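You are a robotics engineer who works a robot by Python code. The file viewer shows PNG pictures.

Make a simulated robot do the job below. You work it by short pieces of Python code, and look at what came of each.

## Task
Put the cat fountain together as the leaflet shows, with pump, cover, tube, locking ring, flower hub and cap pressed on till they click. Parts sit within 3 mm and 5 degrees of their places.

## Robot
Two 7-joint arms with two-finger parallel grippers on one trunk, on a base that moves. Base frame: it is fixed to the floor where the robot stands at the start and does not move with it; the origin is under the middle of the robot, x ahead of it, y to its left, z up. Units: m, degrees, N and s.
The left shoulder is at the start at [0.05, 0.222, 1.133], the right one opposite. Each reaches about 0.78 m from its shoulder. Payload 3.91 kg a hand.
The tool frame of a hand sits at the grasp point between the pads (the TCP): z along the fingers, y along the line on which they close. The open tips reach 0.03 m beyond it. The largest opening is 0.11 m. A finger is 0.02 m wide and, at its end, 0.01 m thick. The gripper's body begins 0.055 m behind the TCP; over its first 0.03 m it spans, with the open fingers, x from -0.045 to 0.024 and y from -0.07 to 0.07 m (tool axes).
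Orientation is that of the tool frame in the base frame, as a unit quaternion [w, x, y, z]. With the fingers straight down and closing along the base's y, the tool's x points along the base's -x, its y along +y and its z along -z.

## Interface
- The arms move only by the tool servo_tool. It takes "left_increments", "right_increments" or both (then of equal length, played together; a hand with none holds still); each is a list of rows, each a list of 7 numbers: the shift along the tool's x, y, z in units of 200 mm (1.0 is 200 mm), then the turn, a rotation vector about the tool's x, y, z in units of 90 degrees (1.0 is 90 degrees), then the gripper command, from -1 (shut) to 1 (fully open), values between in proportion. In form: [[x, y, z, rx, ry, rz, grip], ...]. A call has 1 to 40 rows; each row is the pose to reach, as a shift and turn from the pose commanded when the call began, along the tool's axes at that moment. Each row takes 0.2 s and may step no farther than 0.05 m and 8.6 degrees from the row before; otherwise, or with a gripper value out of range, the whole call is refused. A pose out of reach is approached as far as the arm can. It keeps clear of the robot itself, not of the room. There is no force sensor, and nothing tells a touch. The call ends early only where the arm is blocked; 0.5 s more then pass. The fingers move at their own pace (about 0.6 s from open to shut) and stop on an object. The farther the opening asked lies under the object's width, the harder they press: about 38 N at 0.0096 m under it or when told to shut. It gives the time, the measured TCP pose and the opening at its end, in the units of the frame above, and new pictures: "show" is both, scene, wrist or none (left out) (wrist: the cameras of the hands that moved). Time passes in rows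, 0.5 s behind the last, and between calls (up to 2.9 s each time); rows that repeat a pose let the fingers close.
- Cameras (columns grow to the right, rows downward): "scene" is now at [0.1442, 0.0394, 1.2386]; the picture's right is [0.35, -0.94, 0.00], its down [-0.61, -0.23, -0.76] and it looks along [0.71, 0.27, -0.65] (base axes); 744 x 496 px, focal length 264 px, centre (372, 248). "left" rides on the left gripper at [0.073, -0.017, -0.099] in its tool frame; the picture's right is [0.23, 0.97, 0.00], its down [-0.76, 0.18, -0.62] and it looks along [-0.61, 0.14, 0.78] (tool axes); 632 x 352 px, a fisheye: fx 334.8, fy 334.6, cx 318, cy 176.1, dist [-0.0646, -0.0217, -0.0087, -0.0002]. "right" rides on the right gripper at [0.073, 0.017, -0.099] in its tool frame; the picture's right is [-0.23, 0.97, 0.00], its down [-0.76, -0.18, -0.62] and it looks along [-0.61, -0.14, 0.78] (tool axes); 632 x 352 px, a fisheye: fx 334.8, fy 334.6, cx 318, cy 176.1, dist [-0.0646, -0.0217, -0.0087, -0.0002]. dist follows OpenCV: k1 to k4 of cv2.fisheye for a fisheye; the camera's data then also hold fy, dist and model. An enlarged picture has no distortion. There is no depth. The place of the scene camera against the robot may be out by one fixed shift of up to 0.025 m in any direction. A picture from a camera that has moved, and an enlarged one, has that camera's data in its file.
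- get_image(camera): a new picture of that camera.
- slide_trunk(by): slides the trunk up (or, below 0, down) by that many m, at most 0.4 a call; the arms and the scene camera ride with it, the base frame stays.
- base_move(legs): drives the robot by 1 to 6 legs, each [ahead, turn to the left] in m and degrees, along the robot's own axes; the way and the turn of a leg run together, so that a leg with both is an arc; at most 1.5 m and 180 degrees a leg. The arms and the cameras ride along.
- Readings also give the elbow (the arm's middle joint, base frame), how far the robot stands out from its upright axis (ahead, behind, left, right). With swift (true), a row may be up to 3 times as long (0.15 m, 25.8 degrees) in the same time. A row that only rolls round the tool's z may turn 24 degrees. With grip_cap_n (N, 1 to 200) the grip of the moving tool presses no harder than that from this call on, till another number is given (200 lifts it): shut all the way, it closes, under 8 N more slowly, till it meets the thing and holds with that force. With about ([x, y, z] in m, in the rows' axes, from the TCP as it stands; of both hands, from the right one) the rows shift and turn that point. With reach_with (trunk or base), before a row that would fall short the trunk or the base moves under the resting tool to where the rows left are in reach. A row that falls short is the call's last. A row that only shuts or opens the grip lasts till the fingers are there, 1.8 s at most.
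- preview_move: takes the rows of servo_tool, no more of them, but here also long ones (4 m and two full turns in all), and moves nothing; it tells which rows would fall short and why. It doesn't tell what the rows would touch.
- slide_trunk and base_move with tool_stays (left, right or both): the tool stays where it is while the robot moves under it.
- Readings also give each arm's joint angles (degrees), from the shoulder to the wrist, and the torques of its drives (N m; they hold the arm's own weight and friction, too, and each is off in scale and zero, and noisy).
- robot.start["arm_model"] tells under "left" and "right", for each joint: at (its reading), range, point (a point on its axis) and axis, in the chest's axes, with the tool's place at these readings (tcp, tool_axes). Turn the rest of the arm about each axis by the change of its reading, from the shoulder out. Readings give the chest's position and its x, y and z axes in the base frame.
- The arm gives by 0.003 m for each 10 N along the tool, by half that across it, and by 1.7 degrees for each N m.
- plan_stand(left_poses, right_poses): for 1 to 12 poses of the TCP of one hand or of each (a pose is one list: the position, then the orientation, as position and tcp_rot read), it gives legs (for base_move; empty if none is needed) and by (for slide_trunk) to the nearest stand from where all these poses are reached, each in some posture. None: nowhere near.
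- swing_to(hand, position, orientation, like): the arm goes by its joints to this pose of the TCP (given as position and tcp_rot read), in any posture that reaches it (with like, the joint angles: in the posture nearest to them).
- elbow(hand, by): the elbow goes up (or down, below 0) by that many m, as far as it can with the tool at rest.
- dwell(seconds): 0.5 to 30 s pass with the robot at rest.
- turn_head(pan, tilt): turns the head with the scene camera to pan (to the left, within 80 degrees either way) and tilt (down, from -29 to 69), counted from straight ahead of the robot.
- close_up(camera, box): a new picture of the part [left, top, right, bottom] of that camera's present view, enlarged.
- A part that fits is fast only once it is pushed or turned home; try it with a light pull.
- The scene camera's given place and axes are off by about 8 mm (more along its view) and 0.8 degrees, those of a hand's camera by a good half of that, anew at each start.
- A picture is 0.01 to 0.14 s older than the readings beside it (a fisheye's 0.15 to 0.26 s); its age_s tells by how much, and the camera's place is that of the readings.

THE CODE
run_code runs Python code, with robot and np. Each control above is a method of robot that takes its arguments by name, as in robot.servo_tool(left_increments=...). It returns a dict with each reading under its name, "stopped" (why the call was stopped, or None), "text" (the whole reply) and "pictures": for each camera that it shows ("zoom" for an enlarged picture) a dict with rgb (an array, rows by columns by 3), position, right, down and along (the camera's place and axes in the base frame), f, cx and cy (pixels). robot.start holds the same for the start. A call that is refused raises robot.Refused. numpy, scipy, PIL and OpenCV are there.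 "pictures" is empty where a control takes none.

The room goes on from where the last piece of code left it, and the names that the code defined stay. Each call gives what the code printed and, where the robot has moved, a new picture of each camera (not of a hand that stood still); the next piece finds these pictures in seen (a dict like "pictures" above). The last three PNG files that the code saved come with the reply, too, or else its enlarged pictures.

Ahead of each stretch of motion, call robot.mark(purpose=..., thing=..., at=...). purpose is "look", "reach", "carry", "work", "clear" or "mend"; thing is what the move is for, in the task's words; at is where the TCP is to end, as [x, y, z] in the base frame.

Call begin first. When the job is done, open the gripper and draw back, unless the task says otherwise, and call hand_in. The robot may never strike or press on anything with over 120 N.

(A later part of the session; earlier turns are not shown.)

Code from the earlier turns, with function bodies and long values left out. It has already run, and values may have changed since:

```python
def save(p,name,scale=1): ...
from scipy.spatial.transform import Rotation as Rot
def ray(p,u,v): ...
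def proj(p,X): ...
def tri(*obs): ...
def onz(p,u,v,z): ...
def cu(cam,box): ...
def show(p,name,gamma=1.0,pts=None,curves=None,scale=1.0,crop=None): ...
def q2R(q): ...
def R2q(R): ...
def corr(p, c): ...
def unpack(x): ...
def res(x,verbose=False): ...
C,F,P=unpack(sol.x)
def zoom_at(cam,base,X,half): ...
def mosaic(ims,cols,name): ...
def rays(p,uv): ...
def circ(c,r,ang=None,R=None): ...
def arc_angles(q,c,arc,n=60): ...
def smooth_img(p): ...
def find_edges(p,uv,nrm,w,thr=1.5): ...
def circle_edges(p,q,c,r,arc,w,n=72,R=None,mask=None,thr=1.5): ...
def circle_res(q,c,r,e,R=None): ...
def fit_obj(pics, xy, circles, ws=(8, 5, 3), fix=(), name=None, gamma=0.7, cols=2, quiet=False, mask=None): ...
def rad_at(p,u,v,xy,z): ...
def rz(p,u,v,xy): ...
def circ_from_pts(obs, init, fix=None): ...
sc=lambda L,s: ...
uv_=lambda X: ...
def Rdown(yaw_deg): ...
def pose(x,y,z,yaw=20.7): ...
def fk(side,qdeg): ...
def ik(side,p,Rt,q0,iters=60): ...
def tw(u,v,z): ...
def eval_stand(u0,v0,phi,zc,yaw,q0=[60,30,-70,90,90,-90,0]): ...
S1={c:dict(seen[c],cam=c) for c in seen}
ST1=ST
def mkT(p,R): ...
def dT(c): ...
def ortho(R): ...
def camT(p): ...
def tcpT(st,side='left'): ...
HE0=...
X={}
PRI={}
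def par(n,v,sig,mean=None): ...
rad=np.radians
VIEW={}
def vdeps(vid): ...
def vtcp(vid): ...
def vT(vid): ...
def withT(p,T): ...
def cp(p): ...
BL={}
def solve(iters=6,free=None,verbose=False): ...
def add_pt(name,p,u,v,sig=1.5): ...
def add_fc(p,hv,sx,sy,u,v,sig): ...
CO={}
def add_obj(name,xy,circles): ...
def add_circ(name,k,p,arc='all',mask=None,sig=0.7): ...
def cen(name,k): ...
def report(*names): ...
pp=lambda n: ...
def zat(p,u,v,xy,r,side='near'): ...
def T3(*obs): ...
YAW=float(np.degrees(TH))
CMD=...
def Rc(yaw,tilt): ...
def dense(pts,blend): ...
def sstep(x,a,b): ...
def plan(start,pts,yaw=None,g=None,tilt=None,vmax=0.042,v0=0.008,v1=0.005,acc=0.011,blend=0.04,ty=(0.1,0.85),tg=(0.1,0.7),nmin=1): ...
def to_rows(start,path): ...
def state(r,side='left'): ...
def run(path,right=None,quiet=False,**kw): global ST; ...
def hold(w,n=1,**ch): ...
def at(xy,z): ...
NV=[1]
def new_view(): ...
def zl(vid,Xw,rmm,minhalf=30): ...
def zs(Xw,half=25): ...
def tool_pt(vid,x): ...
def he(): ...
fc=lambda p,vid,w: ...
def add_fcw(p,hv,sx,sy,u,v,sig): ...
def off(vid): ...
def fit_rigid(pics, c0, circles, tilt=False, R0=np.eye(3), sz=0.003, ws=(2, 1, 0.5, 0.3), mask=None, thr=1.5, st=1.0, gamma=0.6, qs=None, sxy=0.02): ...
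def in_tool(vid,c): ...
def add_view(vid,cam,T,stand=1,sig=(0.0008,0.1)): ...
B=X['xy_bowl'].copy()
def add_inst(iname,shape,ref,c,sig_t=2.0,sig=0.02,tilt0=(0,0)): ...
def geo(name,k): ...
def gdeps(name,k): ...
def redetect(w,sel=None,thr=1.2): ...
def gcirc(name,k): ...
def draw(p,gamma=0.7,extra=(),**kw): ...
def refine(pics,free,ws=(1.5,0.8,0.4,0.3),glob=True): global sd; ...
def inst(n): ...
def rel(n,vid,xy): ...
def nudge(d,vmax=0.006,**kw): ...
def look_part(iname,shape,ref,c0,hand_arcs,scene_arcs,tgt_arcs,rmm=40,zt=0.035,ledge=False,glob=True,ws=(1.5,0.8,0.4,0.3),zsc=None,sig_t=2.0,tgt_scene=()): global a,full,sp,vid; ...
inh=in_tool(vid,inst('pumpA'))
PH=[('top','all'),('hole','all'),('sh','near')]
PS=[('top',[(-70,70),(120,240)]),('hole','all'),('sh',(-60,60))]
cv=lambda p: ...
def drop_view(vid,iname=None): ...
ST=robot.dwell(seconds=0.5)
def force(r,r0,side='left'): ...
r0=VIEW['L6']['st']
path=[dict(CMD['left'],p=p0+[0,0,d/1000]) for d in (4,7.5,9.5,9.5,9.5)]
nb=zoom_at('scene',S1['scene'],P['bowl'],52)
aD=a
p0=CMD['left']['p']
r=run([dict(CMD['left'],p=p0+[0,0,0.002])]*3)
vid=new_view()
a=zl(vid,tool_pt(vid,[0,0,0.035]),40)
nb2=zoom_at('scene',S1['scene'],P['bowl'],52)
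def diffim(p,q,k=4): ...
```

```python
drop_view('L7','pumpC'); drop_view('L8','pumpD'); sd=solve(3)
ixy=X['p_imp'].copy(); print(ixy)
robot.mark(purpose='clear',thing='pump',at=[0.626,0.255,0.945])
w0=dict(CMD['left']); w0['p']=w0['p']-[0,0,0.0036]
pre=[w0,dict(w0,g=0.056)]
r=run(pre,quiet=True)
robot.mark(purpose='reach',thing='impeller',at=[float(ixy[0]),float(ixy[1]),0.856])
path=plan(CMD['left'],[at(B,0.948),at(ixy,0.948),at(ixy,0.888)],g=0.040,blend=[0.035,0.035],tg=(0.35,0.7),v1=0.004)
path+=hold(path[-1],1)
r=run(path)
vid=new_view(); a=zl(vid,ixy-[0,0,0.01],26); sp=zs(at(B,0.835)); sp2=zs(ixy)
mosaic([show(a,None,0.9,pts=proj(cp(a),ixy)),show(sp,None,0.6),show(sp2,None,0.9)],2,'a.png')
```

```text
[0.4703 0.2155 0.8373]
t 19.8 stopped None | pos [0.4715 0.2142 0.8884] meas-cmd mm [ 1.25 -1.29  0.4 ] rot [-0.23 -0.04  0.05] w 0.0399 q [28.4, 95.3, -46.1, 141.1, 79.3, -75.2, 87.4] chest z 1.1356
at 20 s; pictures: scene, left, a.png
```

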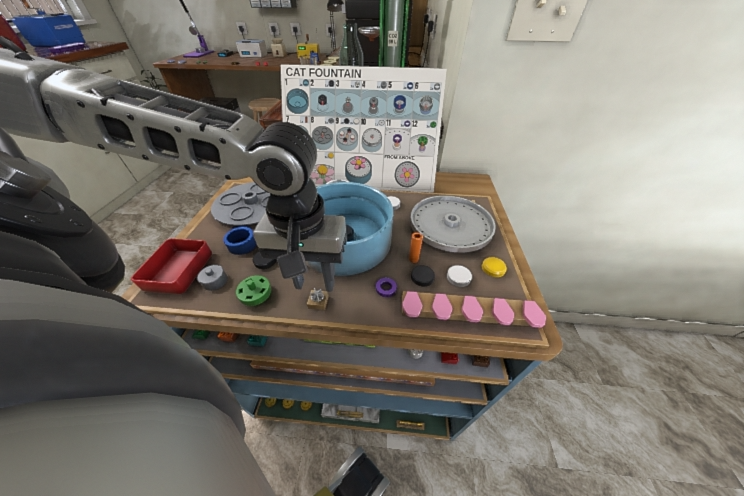

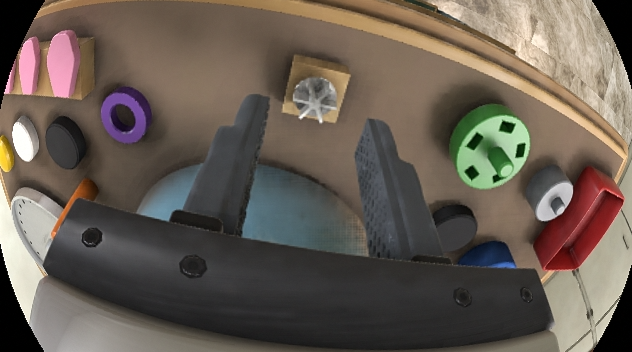

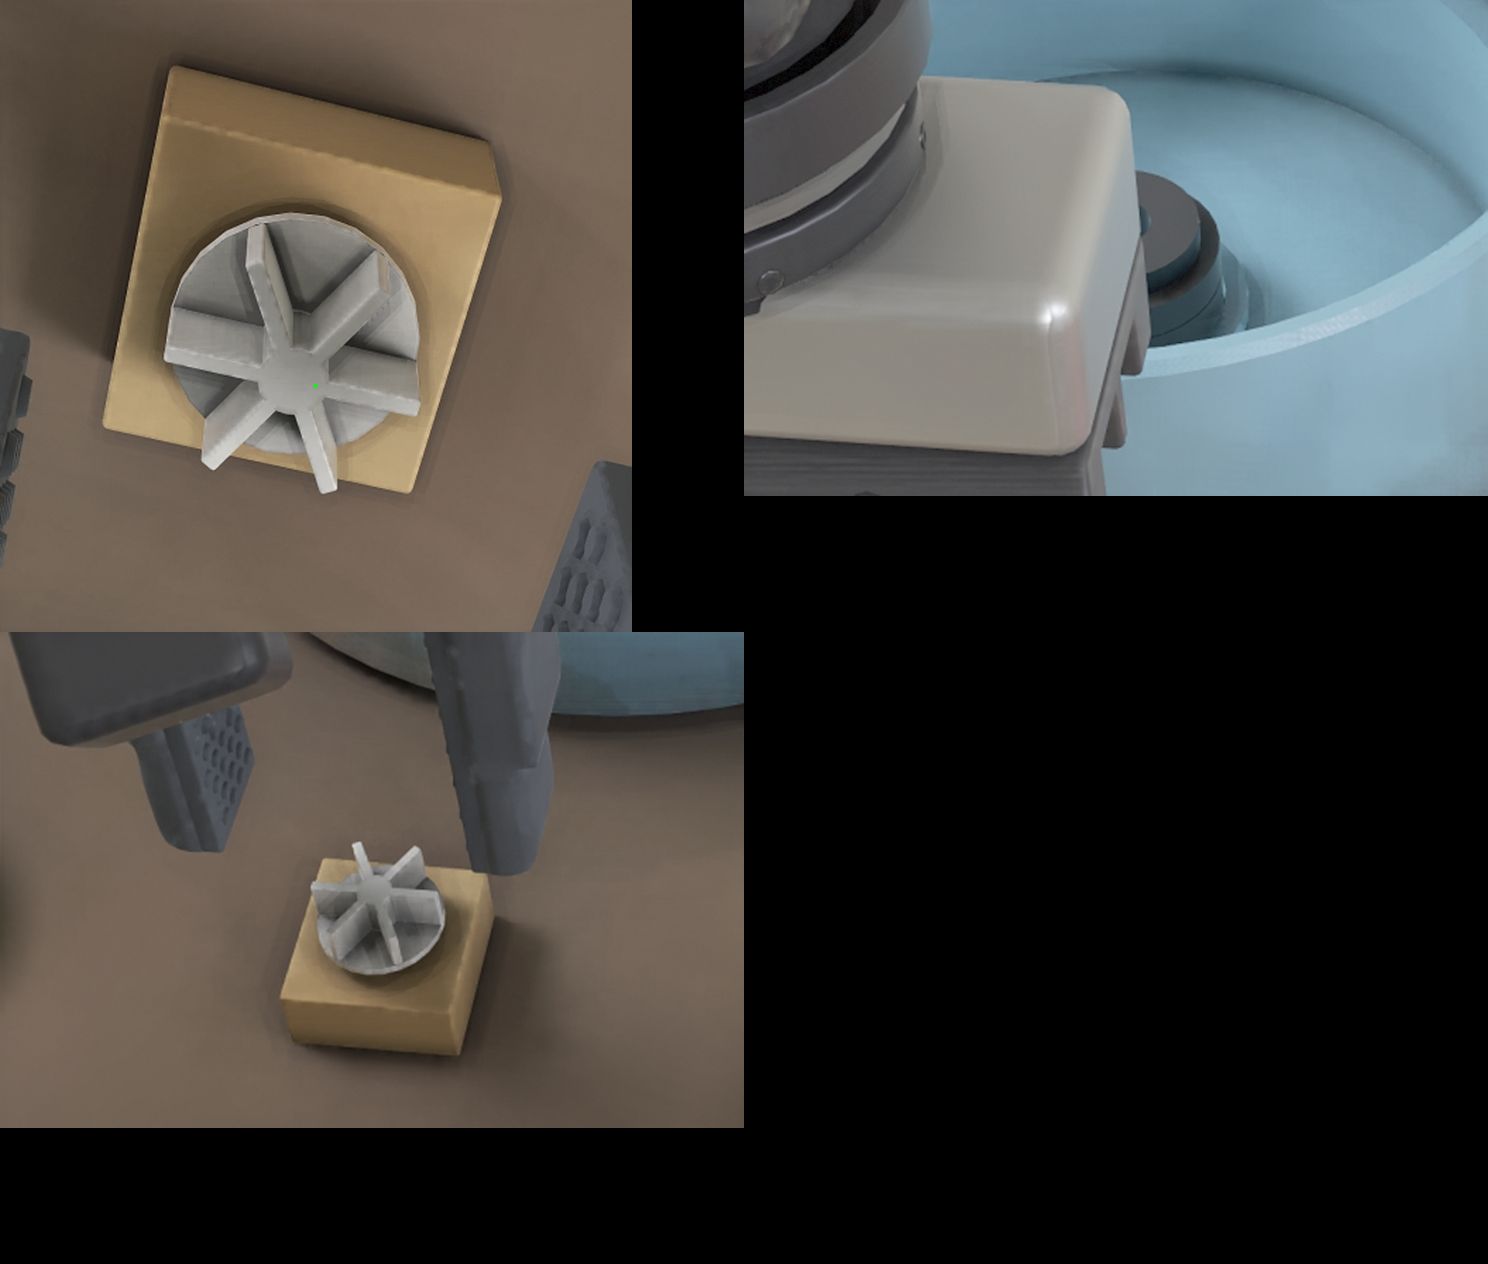

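```python
for k in PRI:
    if k.startswith('v_L') or k.startswith('v_R'): PRI[k][1][:]=[0.0012]*3+[rad(0.1)]*3
def add_view(vid,cam,T,stand=1,sig=(0.0012,0.1)):
    VIEW[vid]=dict(cam=cam,T=T,stand=stand)
    if cam!='scene': par('v_'+vid,np.zeros(6),[sig[0]]*3+[rad(sig[1])]*3)
par('cmdoff',np.zeros(3),0.0015)
def tie_cmd(vid,sig=0.0006):
    c=VIEW[vid]['cmd']['p'].copy()
    BL[('cmd',vid)]=(['v_'+vid,'cmdoff'],lambda:(vtcp(vid)[:3,3]-c-X['cmdoff'])/sig,1)
VIEW['L1']['cmd']=dict(p=np.array(ST1['left_position']))
for v in ('L1','L2','L4','L6',vid): tie_cmd(v)
def vdeps(vid):
    v=VIEW[vid]
    if v['cam']=='scene': d=[vid] if 'ref' not in v else [v['ref'],'v_'+vid]
    else: d=['v_'+vid,'he_'+v['cam']]
    return d+(['base0'] if v['stand']==0 else [])
def vT(vid):
    v=VIEW[vid]
    if v['cam']=='scene':
        if 'ref' in v:
            T=vT(v['ref']).copy(); x=X['v_'+vid]; T[:3,3]+=x[:3]; T[:3,:3]=Rot.from_rotvec(x[3:]).as_matrix()@T[:3,:3]; return T
        T=v['T']@dT(X[vid]); return dT(X['base0'])@T if v['stand']==0 else T
    return vtcp(vid)@HE0[v['cam']]@dT(X['he_'+v['cam']])
SREF=[('lid',['ho','hi'],'all'),('tube',['hi'],'all'),('hub',['top'],'all'),('tray',['ho','hi'],'all')]
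SV=['sc1']; SCP={k:S1['scene'][k] for k in('f','cx','cy')}
def new_sview(refs=None):
    sv='S%d'%NV[0]; VIEW[sv]=dict(cam='scene',ref='sc1',stand=1); dz=ST['chest position'][2]-1.1327
    par('v_'+sv,[0,0,dz,0,0,0],[0.0002,0.0002,0.0006]+[rad(0.015)]*3); SV[0]=sv; pics=[]
    for n,ks,ar in (SREF[:1] if refs is None else refs):
        p=zs(geo(n,ks[0])[0]); pics.append(p)
        for k in ks: add_circ(n,k,p,ar)
    for w in (1.5,0.8,0.5):
        redetect(w,lambda k,o:o['p']['vid']==sv); solve(3,free=['v_'+sv])
    return sv,pics
def zs(Xw,half=25):
    u,v=proj(withT(SCP,vT(SV[0])),np.array(Xw))[0]; hx,hy=half*1.5,half
    u=np.clip(u,hx,744-hx); v=np.clip(v,hy,496-hy)
    p=cu('scene',[u-hx,v-hy,u+hx,v+hy]); p['vid']=SV[0]; return p
sv,pics=new_sview(SREF[:3]); print(X['v_'+sv][:3]*1000,np.degrees(X['v_'+sv][3:]))
add_pt('p_imp',a,293,381,1.5); solve(3,free=['v_'+vid])
hb=zl(vid,cen('hub','top')[0],36); add_circ('hub','top',hb)
refine([hb],['v_'+vid]); he(); report('bowl','pump','hub'); print('cmdoff',X['cmdoff']*1000,X['p_imp'])
for v in ('L1','L2','L4','L6',vid): print(v,'true-cmd',off(v)*1000,'true-read',(vtcp(v)[:3,3]-VIEW[v]['T'][:3,3])*1000)
print('imp in tool',in_tool(vid,X['p_imp'])*1000)
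for u,v in [(165,352),(418,407),(253,262),(330,490),(207,464),(384,290)]:
    d=in_tool(vid,onz(cp(a),u,v,X['p_imp'][2]))-in_tool(vid,X['p_imp']); print(np.hypot(*d[:2])*1000,np.degrees(np.arctan2(d[1],d[0])))
print('disc top z',zat(a,300,218,X['p_imp'],0.011),'bottom',zat(a,300,213,X['p_imp'],0.011))
mosaic([draw(hb)]+[draw(p) for p in pics],2,'a.png')
```

```text
[0.0189 0.0512 2.557 ] [-0.0014 -0.0031  0.0067]
{('hub', 'top', 'L10'): (43, 0.39)}
he [1.0352 0.017  5.3492] [ 0.2919  0.2591 -0.2707] sd [0.2234 0.3889 0.5135] [0.0921 0.0795 0.0503]
bowl [0.6266 0.2546] so(r 27.45 z 823.5) si(r 22.51 z 823.4) le(r 86.76 z 864.8) ri(r 96.00 z 895.0)
pump [0.4987 0.5524] top(r 17.75 z 836.0) hole(r 7.42 z 836.1) sh(r 21.89 z 830.0)
hub [0.4319 0.3242] top(r 27.90 z 832.5)
cmdoff [ 0.1743 -0.2621 -0.2338] [0.4705 0.2151 0.837 ]
L1 true-cmd [ 0.6272 -0.5012  0.2998] true-read [ 0.6272 -0.5012  0.2998]
L2 true-cmd [ 0.2659 -2.4893 -0.7455] true-read [ 0.1417 -0.3943  0.5545]
L4 true-cmd [-0.1969  0.1039 -0.4849] true-read [-0.0542 -0.5777 -0.501 ]
L6 true-cmd [-0.7006 -0.2448 -0.5755] true-read [-0.1579  0.2136 -0.0916]
L10 true-cmd [ 0.5979 -0.0988  0.4707] true-read [-0.6507  1.1914  0.0707]
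imp in tool [ 0.4308  0.0409 51.4535]
10.962866092672142 -89.74982893241403
10.778681851259654 89.09711936480227
10.884750968940695 -30.629108308794653
10.763904592047924 149.57149050724632
10.815011228454372 -149.54812262460604
10.92777734936985 29.028610696373942
disc top z 0.8291817647663653 bottom 0.8280773011828655
at 20 s; pictures: a.png
```

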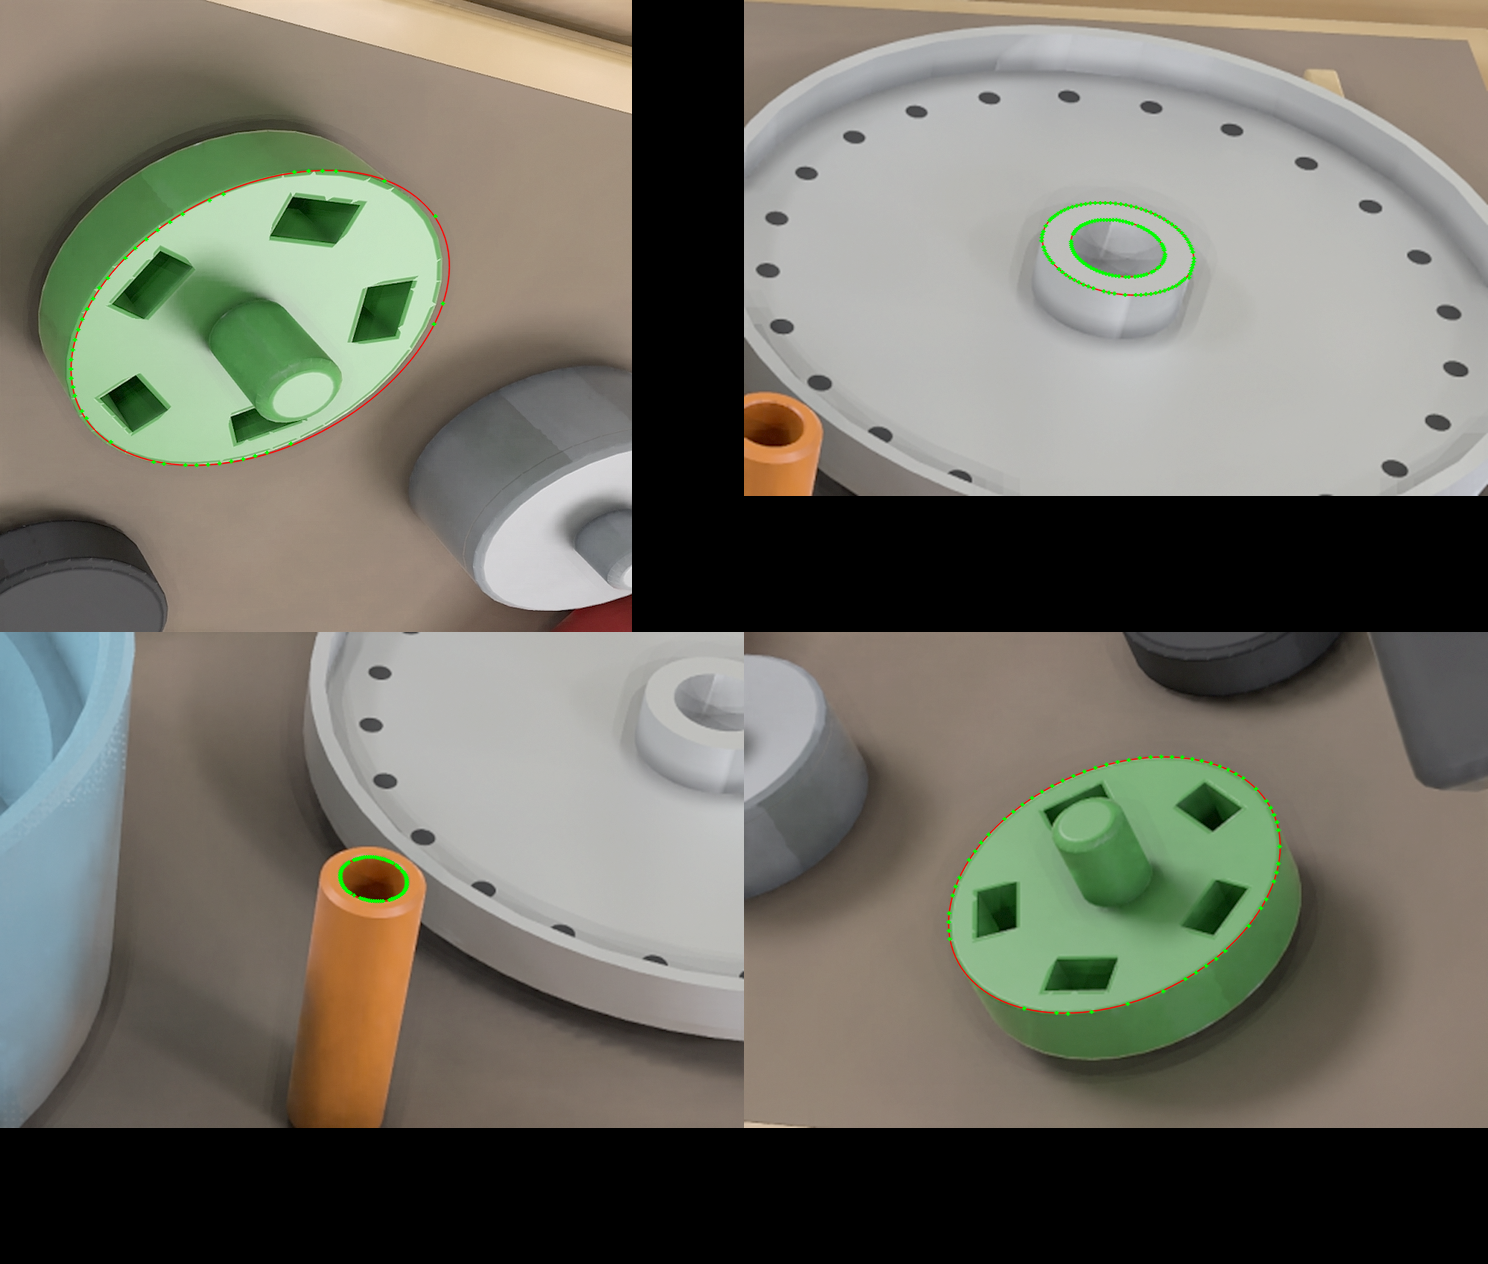

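```python
for k in [k for k in CO if k[0]=='hub' and CO[k]['p']['vid']==vid]: CO.pop(k); BL.pop(k)
BL.pop(('cmd','L2')); sd=solve(3)
it=in_tool(vid,X['p_imp']); print(it*1000)
d=Rdown(YAW)@(it-[0,0,0.0195])
path=plan(CMD['left'],[CMD['left']['p']+d],vmax=0.015,v1=0.004); path+=hold(path[-1],1,g=0.0)
r=run(path,grip_cap_n=15)
vid=new_view(); a=zl(vid,tool_pt(vid,[0,0,0.026]),22); show(a,'a.png',0.9,pts=proj(cp(a),tool_pt(vid,[0,0,0.0195])))
```

```text
[ 0.6297 -0.0362 51.0005]
t 22.2 stopped None | pos [0.4698 0.2126 0.8566] meas-cmd mm [ 0.12 -2.63  0.1 ] rot [-0.13  0.09  0.16] w 0.0207 q [24.9, 91.8, -49.2, 139.1, 72.4, -73.2, 89.0] chest z 1.1356
at 22 s; pictures: scene, left, a.png
```

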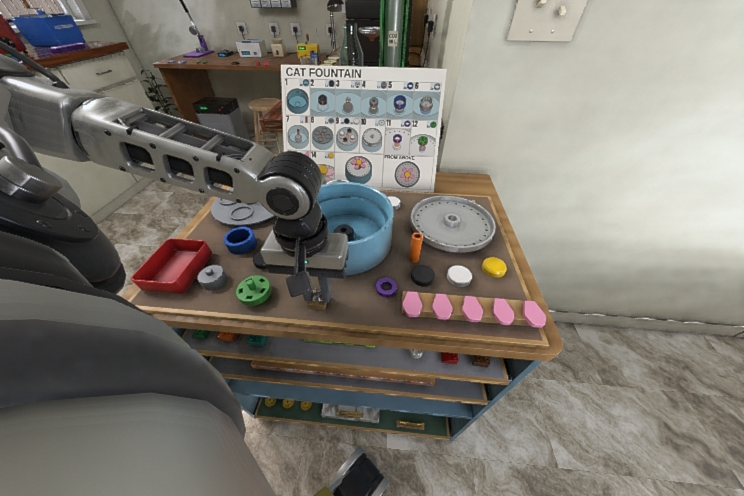

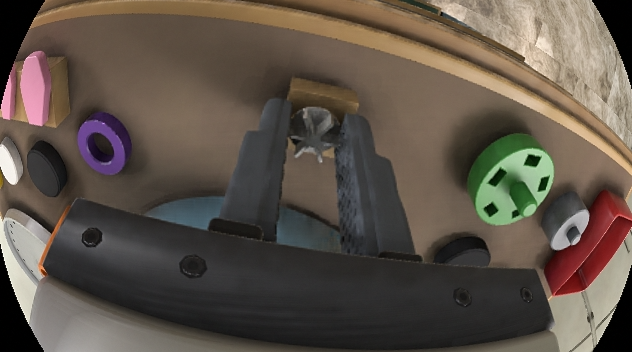

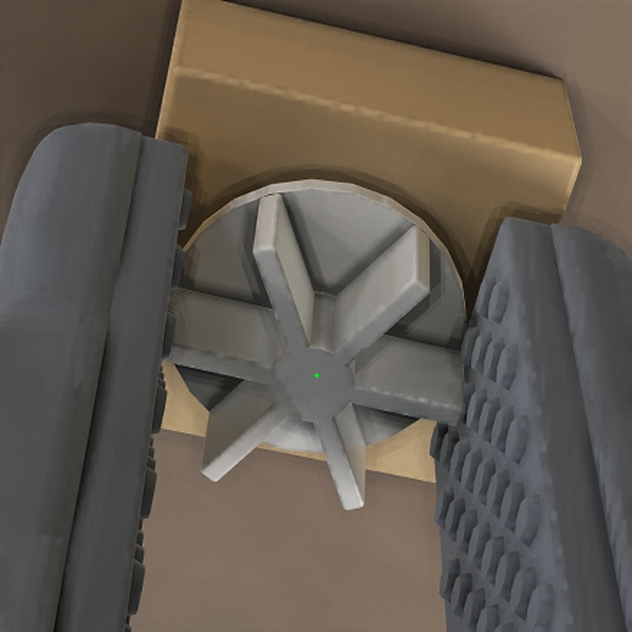

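```python
B=X['xy_bowl'].copy()
inh=in_tool(vid,onz(cp(a),314,385,tool_pt(vid,[0,0,0.0195])[2])); print(inh*1000)
tgt=at(B,0.8445+0.033)-Rdown(YAW)@inh-X['cmdoff']
robot.mark(purpose='carry',thing='impeller',at=[float(tgt[0]),float(tgt[1]),0.874])
path=plan(CMD['left'],[at(CMD['left']['p'],0.958),at(tgt,0.958),tgt],blend=[0.04,0.04],v0=0.006,v1=0.004); path+=hold(path[-1],1)
r=run(path)
vid=new_view(); tie_cmd(vid); sv,pics=new_sview(SREF[:2]); a=zl(vid,tool_pt(vid,[0,0,0.04]),30); sp=zs(at(B,0.855),21)
add_inst('pumpS','pump','top',at(B,0.8445),sig_t=0.1,sig=[0.0003,0.0003,0.002])
mosaic([show(a,None,0.6,curves=[proj(cp(a),gcirc('pumpS',k)) for k in('top','hole','sh')]),show(sp,None,0.6,curves=[proj(cp(sp),gcirc('pumpS',k)) for k in('top','hole','sh')])],2,'a.png')
```

```text
[-0.8252  0.0363 19.498 ]
t 24.8 stopped None | pos [0.624  0.2528 0.8972] meas-cmd mm [-1.63 -1.51  0.11] rot [-0.13  0.09  0.16] w 0.0207 q [34.5, 72.8, -33.3, 105.2, 77.1, -95.9, 62.5] chest z 1.1332
at 25 s; pictures: scene, left, a.png
```

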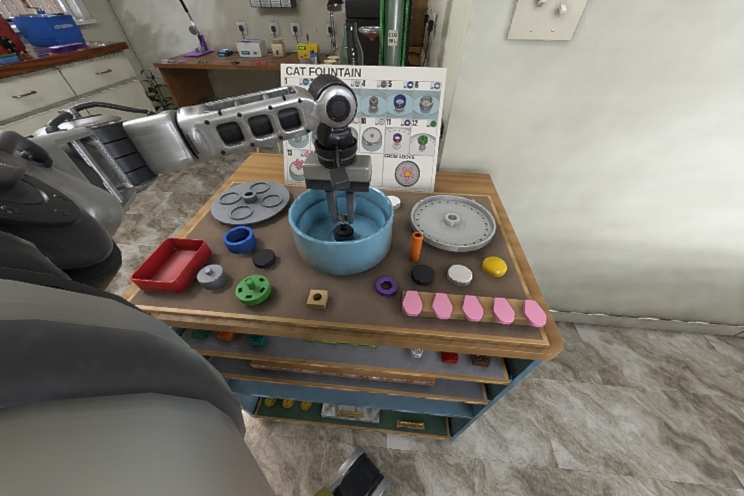

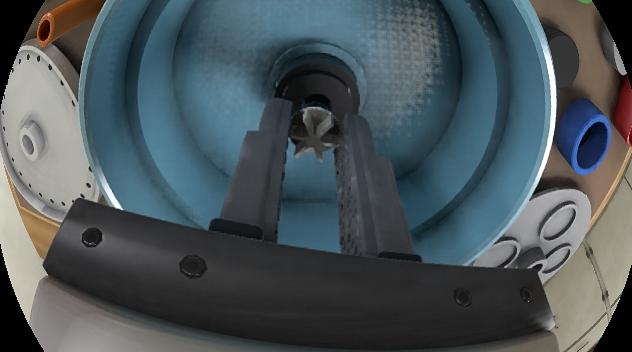

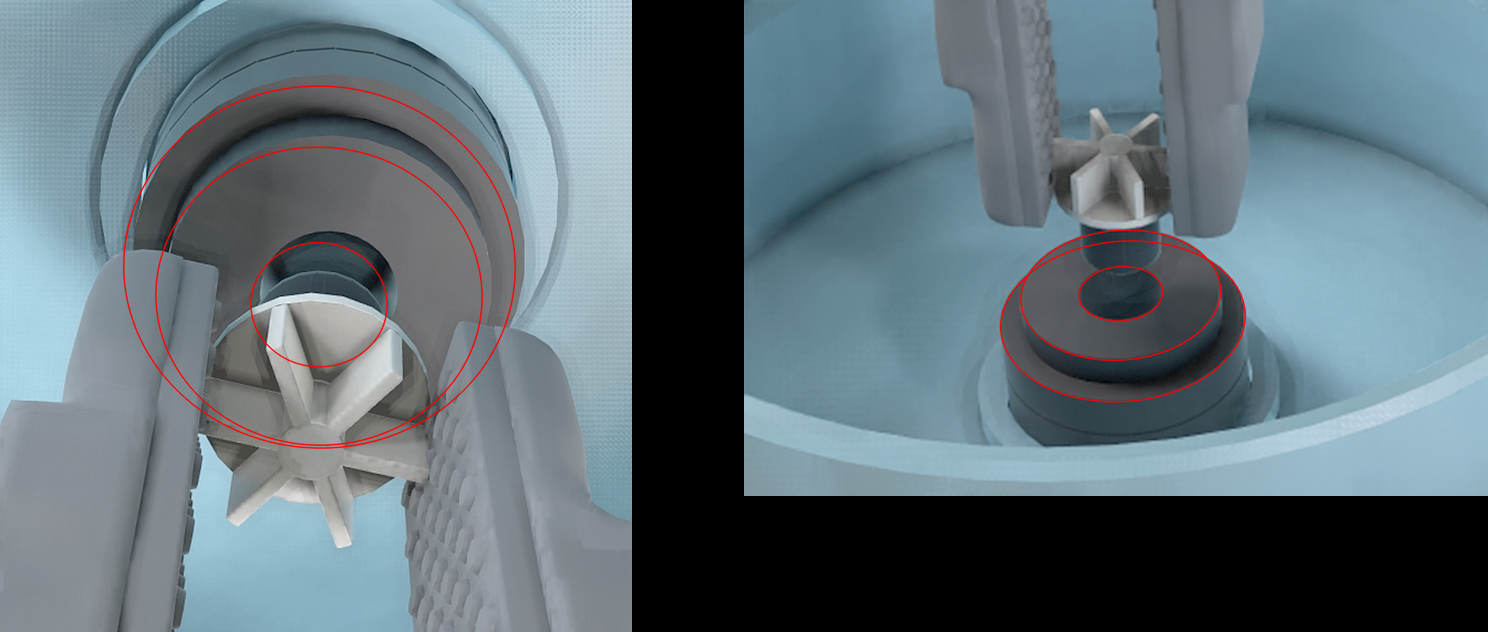

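```python
for k,ar in [('top',(-65,65)),('hole',(-60,60)),('sh',(-65,65))]: add_circ('pumpS',k,a,ar)
for k,ar in [('top',(-120,120)),('hole',(-110,110)),('sh',(-80,80))]: add_circ('pumpS',k,sp,ar)
add_circ('bowl','so',a,[(-80,-40),(40,80)])
refine([a,sp],['v_'+vid,'i_pumpS'],ws=(2.5,1.5,0.8,0.4,0.3)); rel('pumpS',vid,X['xy_bowl'])
top=T3((a,315,452),(sp,371,145)); print('top',top,(top[0][:2]-inst('pumpS')[:2])*1000,in_tool(vid,top[0])*1000)
print('disc z',zat(a,318,294,top[0],0.011),zat(sp,371,229,top[0],0.011),'shaft bottom z',zat(a,322,271,top[0],0.007),zat(sp,376,275,top[0],0.007))
o=fit_obj([a,sp],top[0][:2],[[0.007,zat(sp,376,275,top[0],0.007),(-60,60)]],name='shaft',ws=(5,3,2),gamma=0.5); print((o['x'][:2]-inst('pumpS')[:2])*1000)
o2=fit_obj([a,sp],top[0][:2],[[0.011,zat(sp,371,229,top[0],0.011),(-50,50)]],name='disc',ws=(3,2),gamma=0.5); print((o2['x'][:2]-inst('pumpS')[:2])*1000)
mosaic([draw(a,0.5),draw(sp,0.5)]+o['ims'],2,'a.png')
```

```text
{('pumpS', 'top', 'L12'): (31, 0.27), ('pumpS', 'hole', 'L12'): (29, 0.11), ('pumpS', 'sh', 'L12'): (30, 0.25), ('pumpS', 'top', 'S12'): (45, 0.17), ('pumpS', 'hole', 'S12'): (36, 0.11), ('pumpS', 'sh', 'S12'): (31, 0.15), ('bowl', 'so', 'L12'): (11, 0.95)}
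pumpS [0.6265 0.2546 0.8443] tilt [-0.0181  0.0017] off target mm [0.3229 0.3419] in tool [-2.0561  1.5813 53.845 ] true-cmd [-0.3658 -1.8202  1.0595] sd [0.2581 0.2533 0.6876]
top (array([0.6265, 0.253 , 0.8779]), [0.2, 0.2]) [-0.0046 -1.5864] [-1.4015  0.0506 20.2271]
disc z 0.8683399798316815 0.8685226821546888 shaft bottom z 0.8550594355811425 0.8548677526040416
shaft xy [0.6258 0.253 ] (r 6.42 z 854.9) med res 0.39
[-0.7044 -1.5995]
disc xy [0.6263 0.2527] (r 10.92 z 868.7) med res 0.27
[-0.271  -1.8494]
at 25 s; pictures: a.png
```

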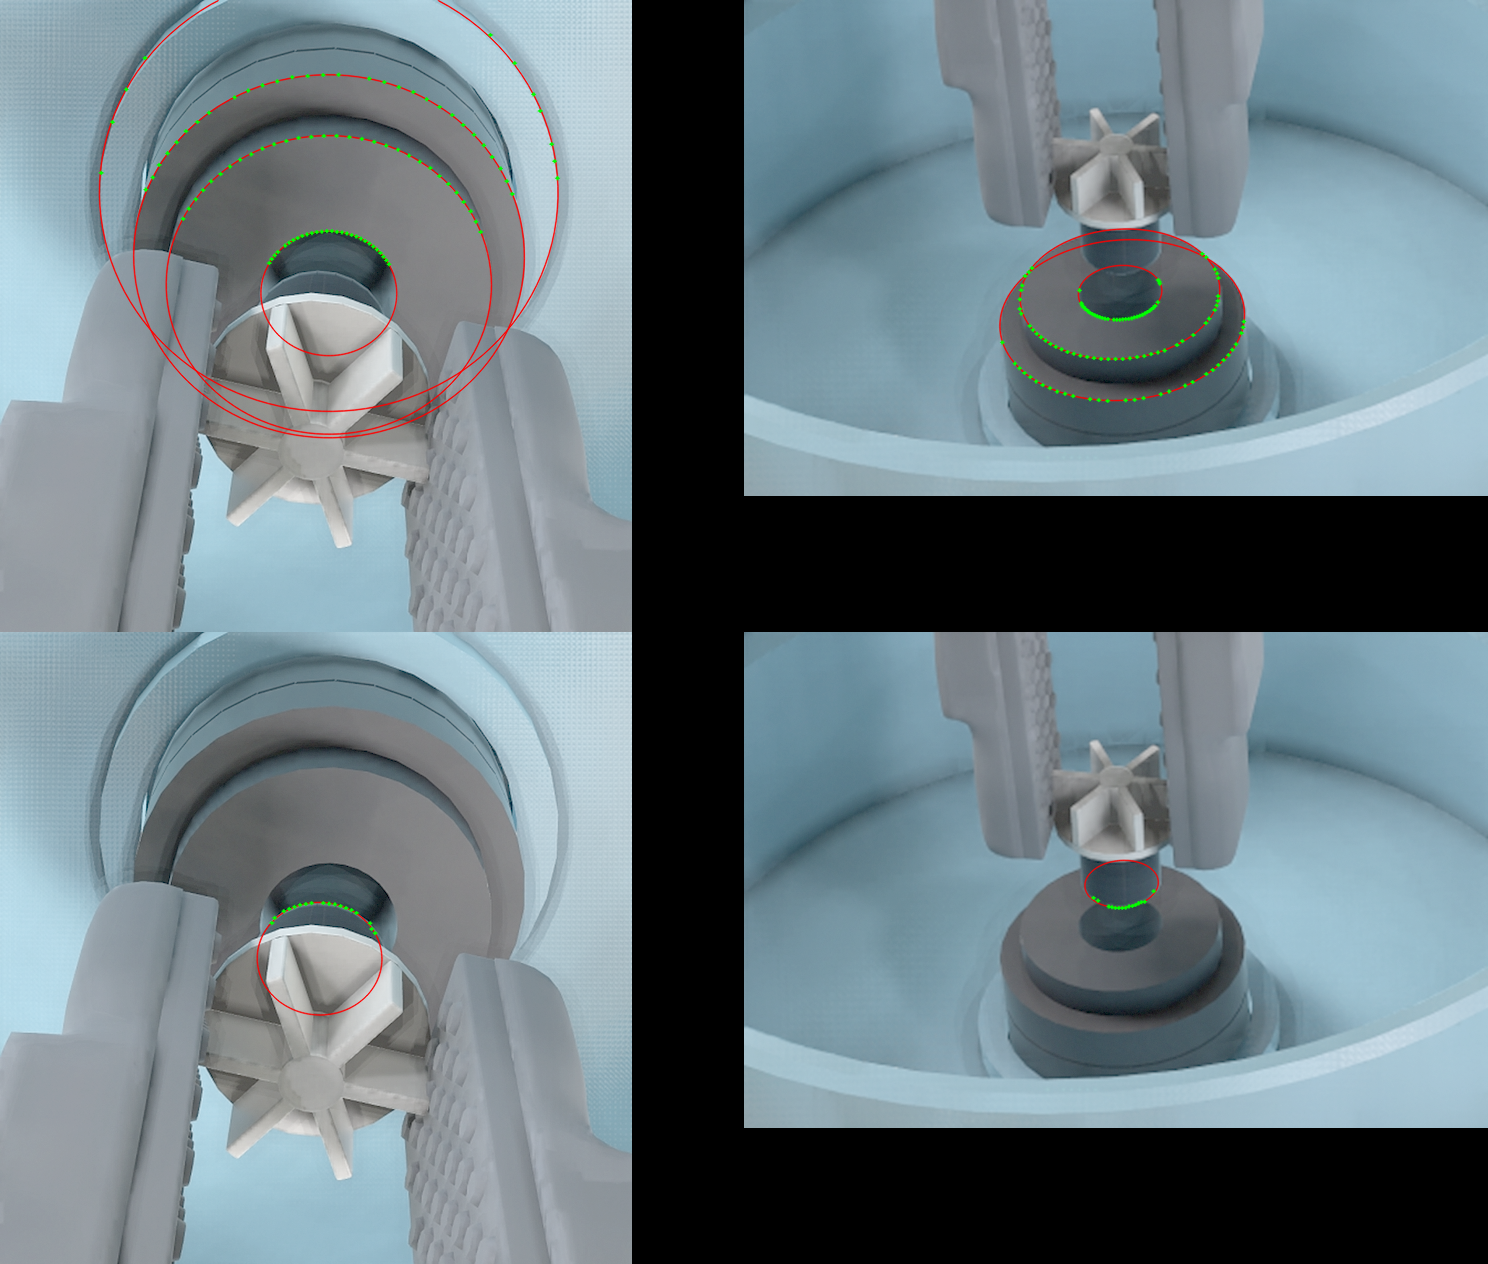

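```python
for k in [k for k in BL if k[0]=='cmd']: tie_cmd(k[1],0.0012)
for k in [k for k in CO if k[0]=='bowl' and CO[k]['p']['vid']==vid]: CO.pop(k); BL.pop(k)
sd=solve(3)
def step(d,n=1,**kw):
    path=nudge(d,**kw); return run(path+hold(path[-1],n))
r=step([0.4,1.65,-9.0],2)
vid=new_view(); sv,pics=new_sview(SREF[:2]); a=zl(vid,tool_pt(vid,[0,0,0.04]),30); sp=zs(at(B,0.855),21)
for k,ar in [('top',(-65,65)),('hole',(-45,45)),('sh',(-65,65))]: add_circ('pumpS',k,a,ar)
for k,ar in [('top',(-70,70)),('sh',(-70,70))]: add_circ('pumpS',k,sp,ar)
refine([a,sp],['v_'+vid],ws=(2.5,1.5,0.8,0.4,0.3),glob=False); rel('pumpS',vid,X['xy_bowl'])
for nm,c in [('top',[-1.4,0.05,20.2])]: print(nm,(tool_pt(vid,np.array(c)/1000)-inst('pumpS'))*1000)
mosaic([draw(a,0.5),draw(sp,0.5)],2,'a.png')
```

```text
t 25.9 stopped None | pos [0.627  0.2553 0.8878] meas-cmd mm [ 0.97 -0.66 -0.29] rot [-0.13  0.09  0.16] w 0.0207 q [33.4, 72.8, -33.7, 104.5, 76.6, -94.4, 61.8] chest z 1.1332
{('pumpS', 'top', 'L13'): (27, 0.25), ('pumpS', 'hole', 'L13'): (21, 0.12), ('pumpS', 'sh', 'L13'): (31, 0.24), ('pumpS', 'top', 'S13'): (29, 0.12), ('pumpS', 'sh', 'S13'): (27, 0.19)}
Traceback (most recent call last):
  File "code43", line 10, in <module>
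    refine([a,sp],['v_'+vid],ws=(2.5,1.5,0.8,0.4,0.3),glob=False); rel('pumpS',vid,X['xy_bowl'])
                                                                   ~~~^^^^^^^^^^^^^^^^^^^^^^^^^^
  File "code30", line 38, in rel
    x=X['i_'+n]; print(n,x[:3],'tilt',np.degrees(x[3:]),'off target mm',(x[:2]-xy)*1000,'in tool',in_tool(vid,x[:3])*1000,'true-cmd',off(vid)*1000,'sd',sd['i_'+n][:3]*1000)
                                                                                                                                                        ~~^^^^^^^^
KeyError: 'i_pumpS'
at 26 s; pictures: scene, left, 164_zoom.png, 165_zoom.png, 166_zoom.png
```

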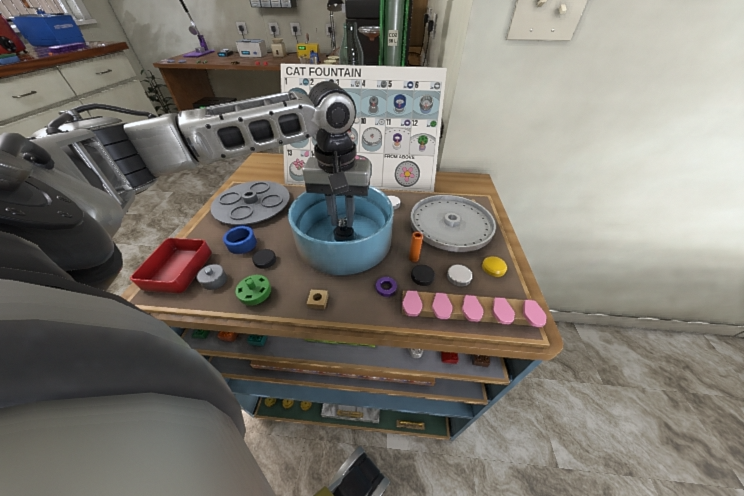

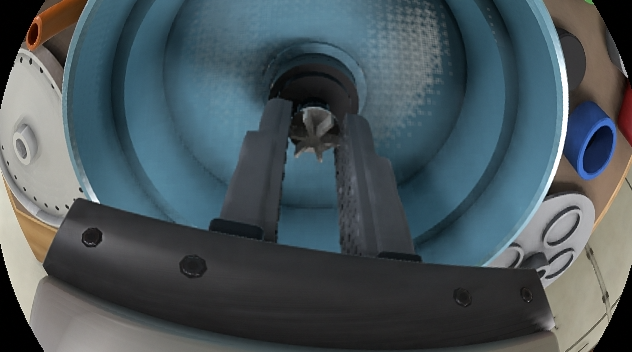

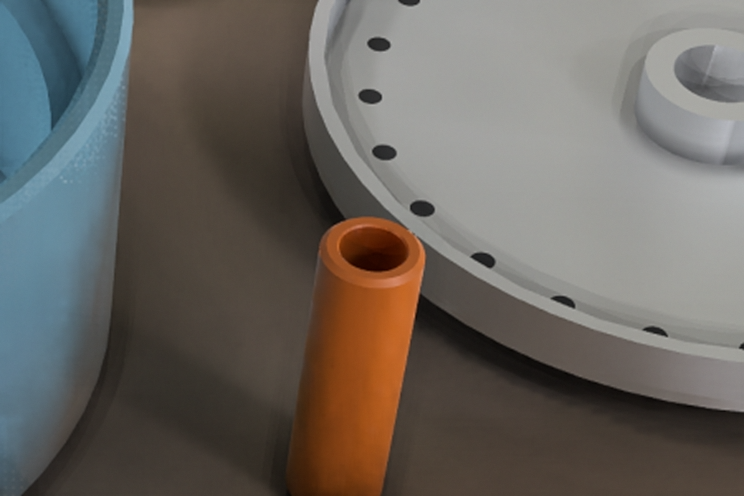

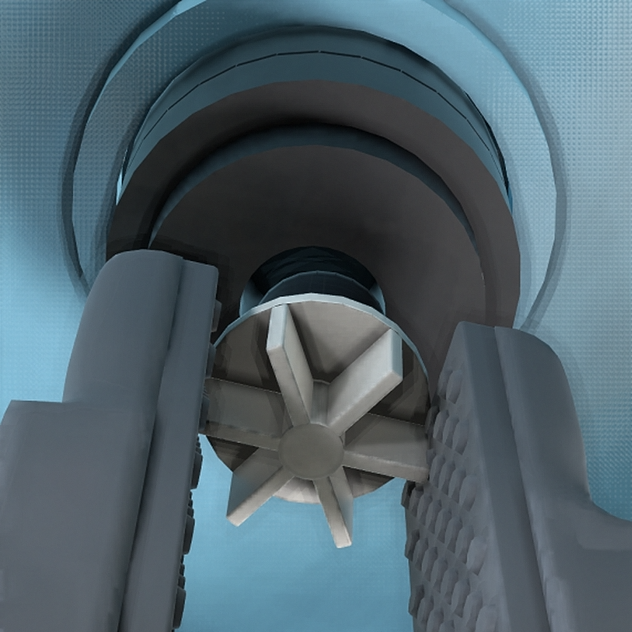

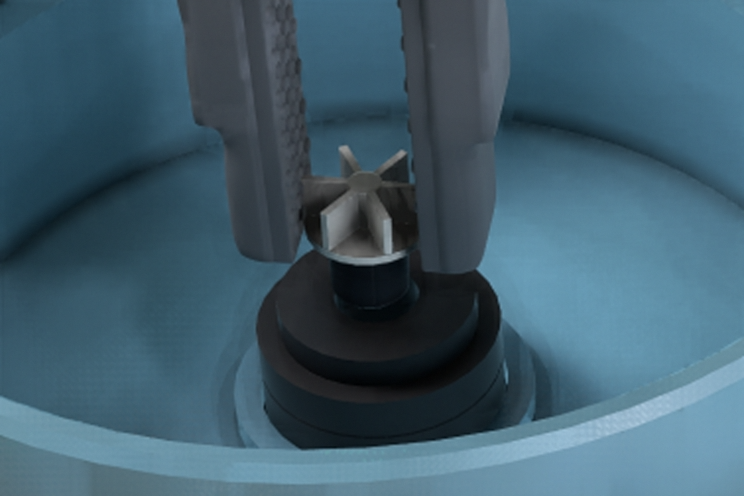

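```python
def rel(n,vid,xy): 
    x=X['i_'+n]; print(n,x[:3],'tilt',np.degrees(x[3:]),'off target mm',(x[:2]-xy[:2])*1000,'in tool',in_tool(vid,x[:3])*1000,'true-cmd',off(vid)*1000,'true-read',(vtcp(vid)[:3,3]-VIEW[vid]['T'][:3,3])*1000)
rel('pumpS',vid,X['xy_bowl'])
print((tool_pt(vid,np.array([-1.4,0.05,20.2])/1000)-inst('pumpS'))*1000)
top=T3((a,311,451),(sp,365,181)); print('top',top,(top[0]-inst('pumpS'))*1000,in_tool(vid,top[0])*1000)
o=fit_obj([a,sp],top[0][:2],[[0.0069,top[0][2]-0.0225,(-60,60)]],name='shaft',ws=(5,3,2),gamma=0.4); print((o['x'][:2]-inst('pumpS')[:2])*1000)
o2=fit_obj([a,sp],top[0][:2],[[0.011,top[0][2]-0.0093,(-50,50)]],name='disc',ws=(3,2),gamma=0.5); print((o2['x'][:2]-inst('pumpS')[:2])*1000)
mosaic([draw(a,0.5),draw(sp,0.5)]+o['ims'],2,'a.png')
```

```text
pumpS [0.6265 0.2546 0.8443] tilt [-0.0166 -0.0001] off target mm [0.247 0.286] in tool [ 0.3407 -0.6749 43.8733] true-cmd [ 0.6014 -0.5396  0.1117] true-read [-0.372   0.118   0.4031]
[ 1.391   1.3598 23.6685]
top (array([0.6272, 0.2552, 0.8693]), [0.1, 0.1]) [ 0.7391  0.6369 24.9824] [-0.5263 -0.3866 18.8886]
shaft xy [0.6273 0.2559] (r 6.86 z 845.8) med res 0.17
[0.7732 1.3478]
disc xy [0.6274 0.2555] (r 10.91 z 859.3) med res 0.25
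[0.8802 0.9536]
at 26 s; pictures: a.png
```

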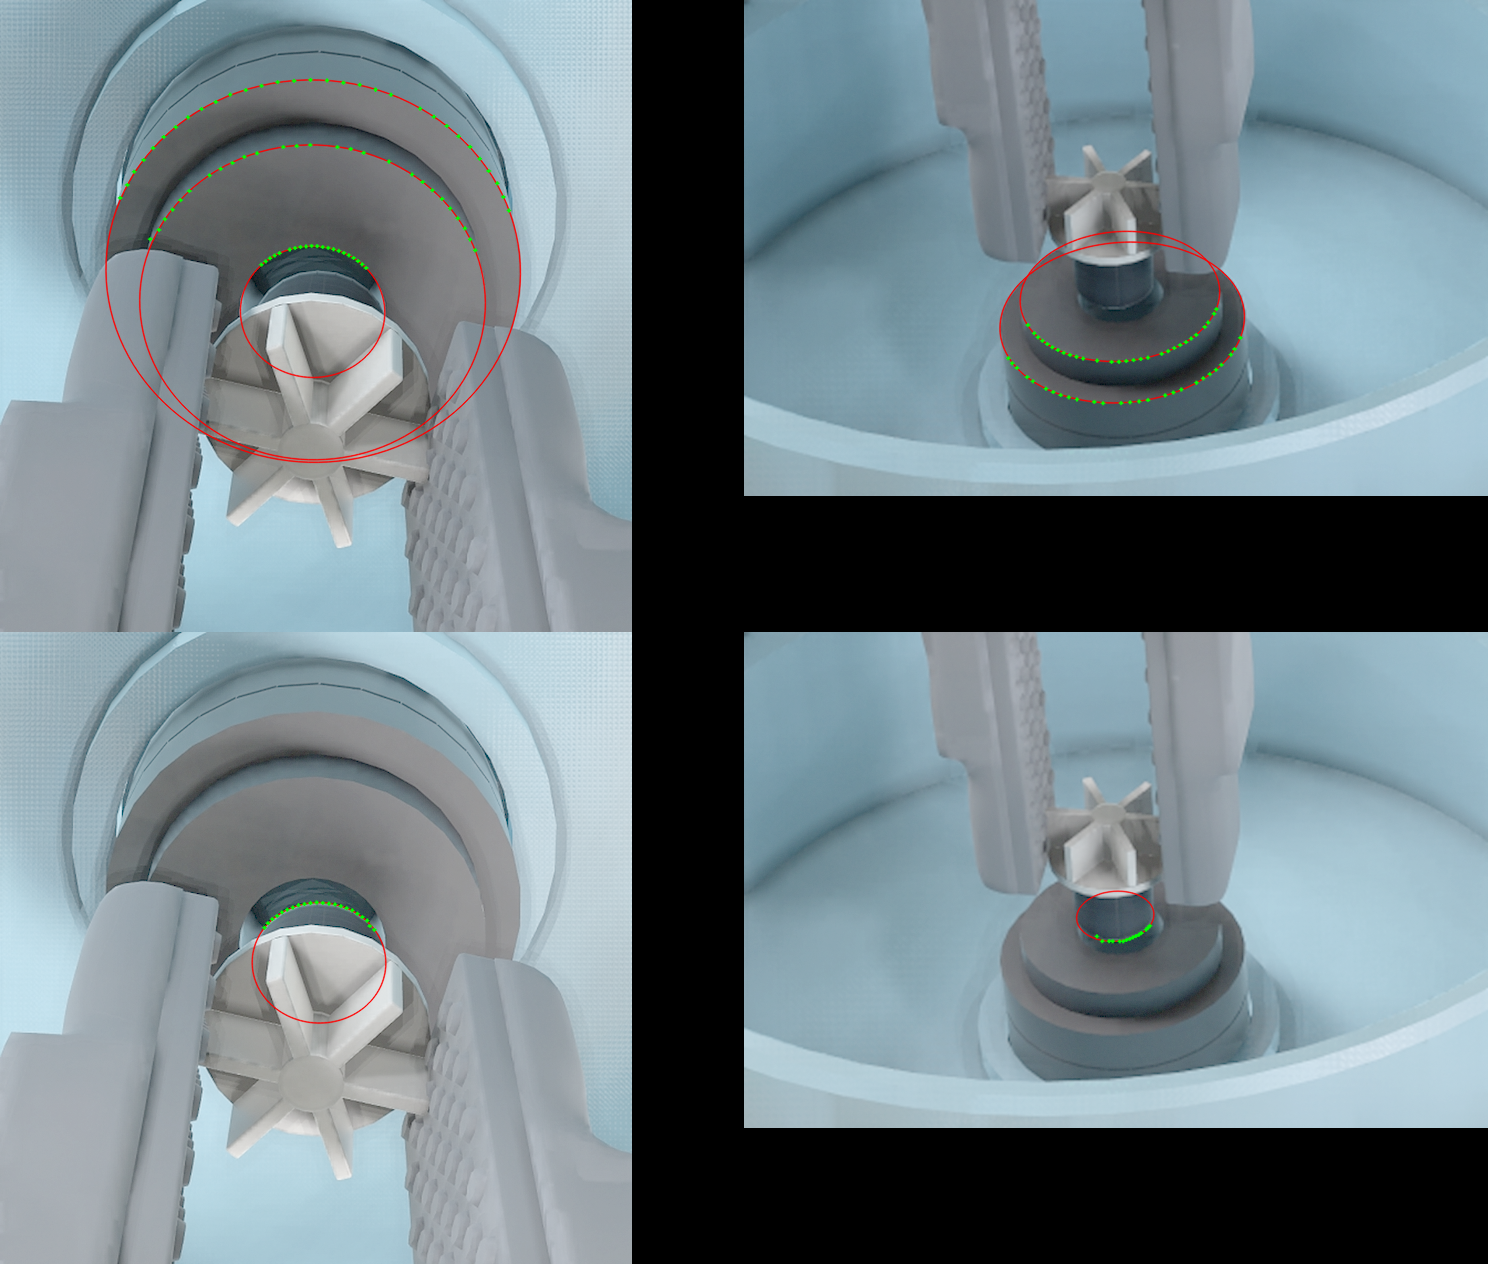

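```python
r=step([-0.8,-1.1,-1.0],2)
def imp_look():
    global vid,a,sp
    vid=new_view(); sv,pics=new_sview(SREF[:2]); a=zl(vid,tool_pt(vid,[0,0,0.04]),30); sp=zs(at(B,0.855),21)
    for k,ar in [('top',(-65,65)),('sh',(-65,65))]: add_circ('pumpS',k,a,ar)
    for k,ar in [('top',(-70,70)),('sh',(-70,70))]: add_circ('pumpS',k,sp,ar)
    refine([a,sp],['v_'+vid],ws=(2.5,1.5,0.8,0.4,0.3),glob=False); rel('pumpS',vid,X['xy_bowl'])
v13=vid; sh13=in_tool(v13,np.array([*o['x'][:2],o['x'][3]])); di13=in_tool(v13,np.array([*o2['x'][:2],o2['x'][3]])); print(sh13*1000,di13*1000)
imp_look()
print('shaft',(tool_pt(vid,sh13)-inst('pumpS'))*1000,'disc',(tool_pt(vid,di13)-inst('pumpS'))*1000)
mosaic([draw(a,0.5),draw(sp,0.5)],2,'a.png')
```

```text
t 26.6 stopped None | pos [0.6257 0.2559 0.8868] meas-cmd mm [ 0.47  1.04 -0.29] rot [-0.13  0.09  0.16] w 0.0207 q [33.2, 72.9, -33.7, 104.7, 76.5, -94.1, 62.0] chest z 1.1332
[-0.8684  0.2953 42.4365] [-0.7947 -0.1295 28.8612]
{('pumpS', 'top', 'L14'): (15, 1.44), ('pumpS', 'sh', 'L14'): (12, 0.85), ('pumpS', 'top', 'S14'): (30, 0.12), ('pumpS', 'sh', 'S14'): (26, 0.16)}
pumpS [0.6265 0.2546 0.8443] tilt [-0.0166 -0.0001] off target mm [0.247 0.286] in tool [ 1.6617 -0.9559 42.57  ] true-cmd [ 2.5115  1.3014 -0.1944] true-read [2.0381 0.259  0.0971]
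shaft [1.8982 2.0893 0.1271] disc [ 2.0005  1.6949 13.7031]
at 27 s; pictures: scene, a.png
```

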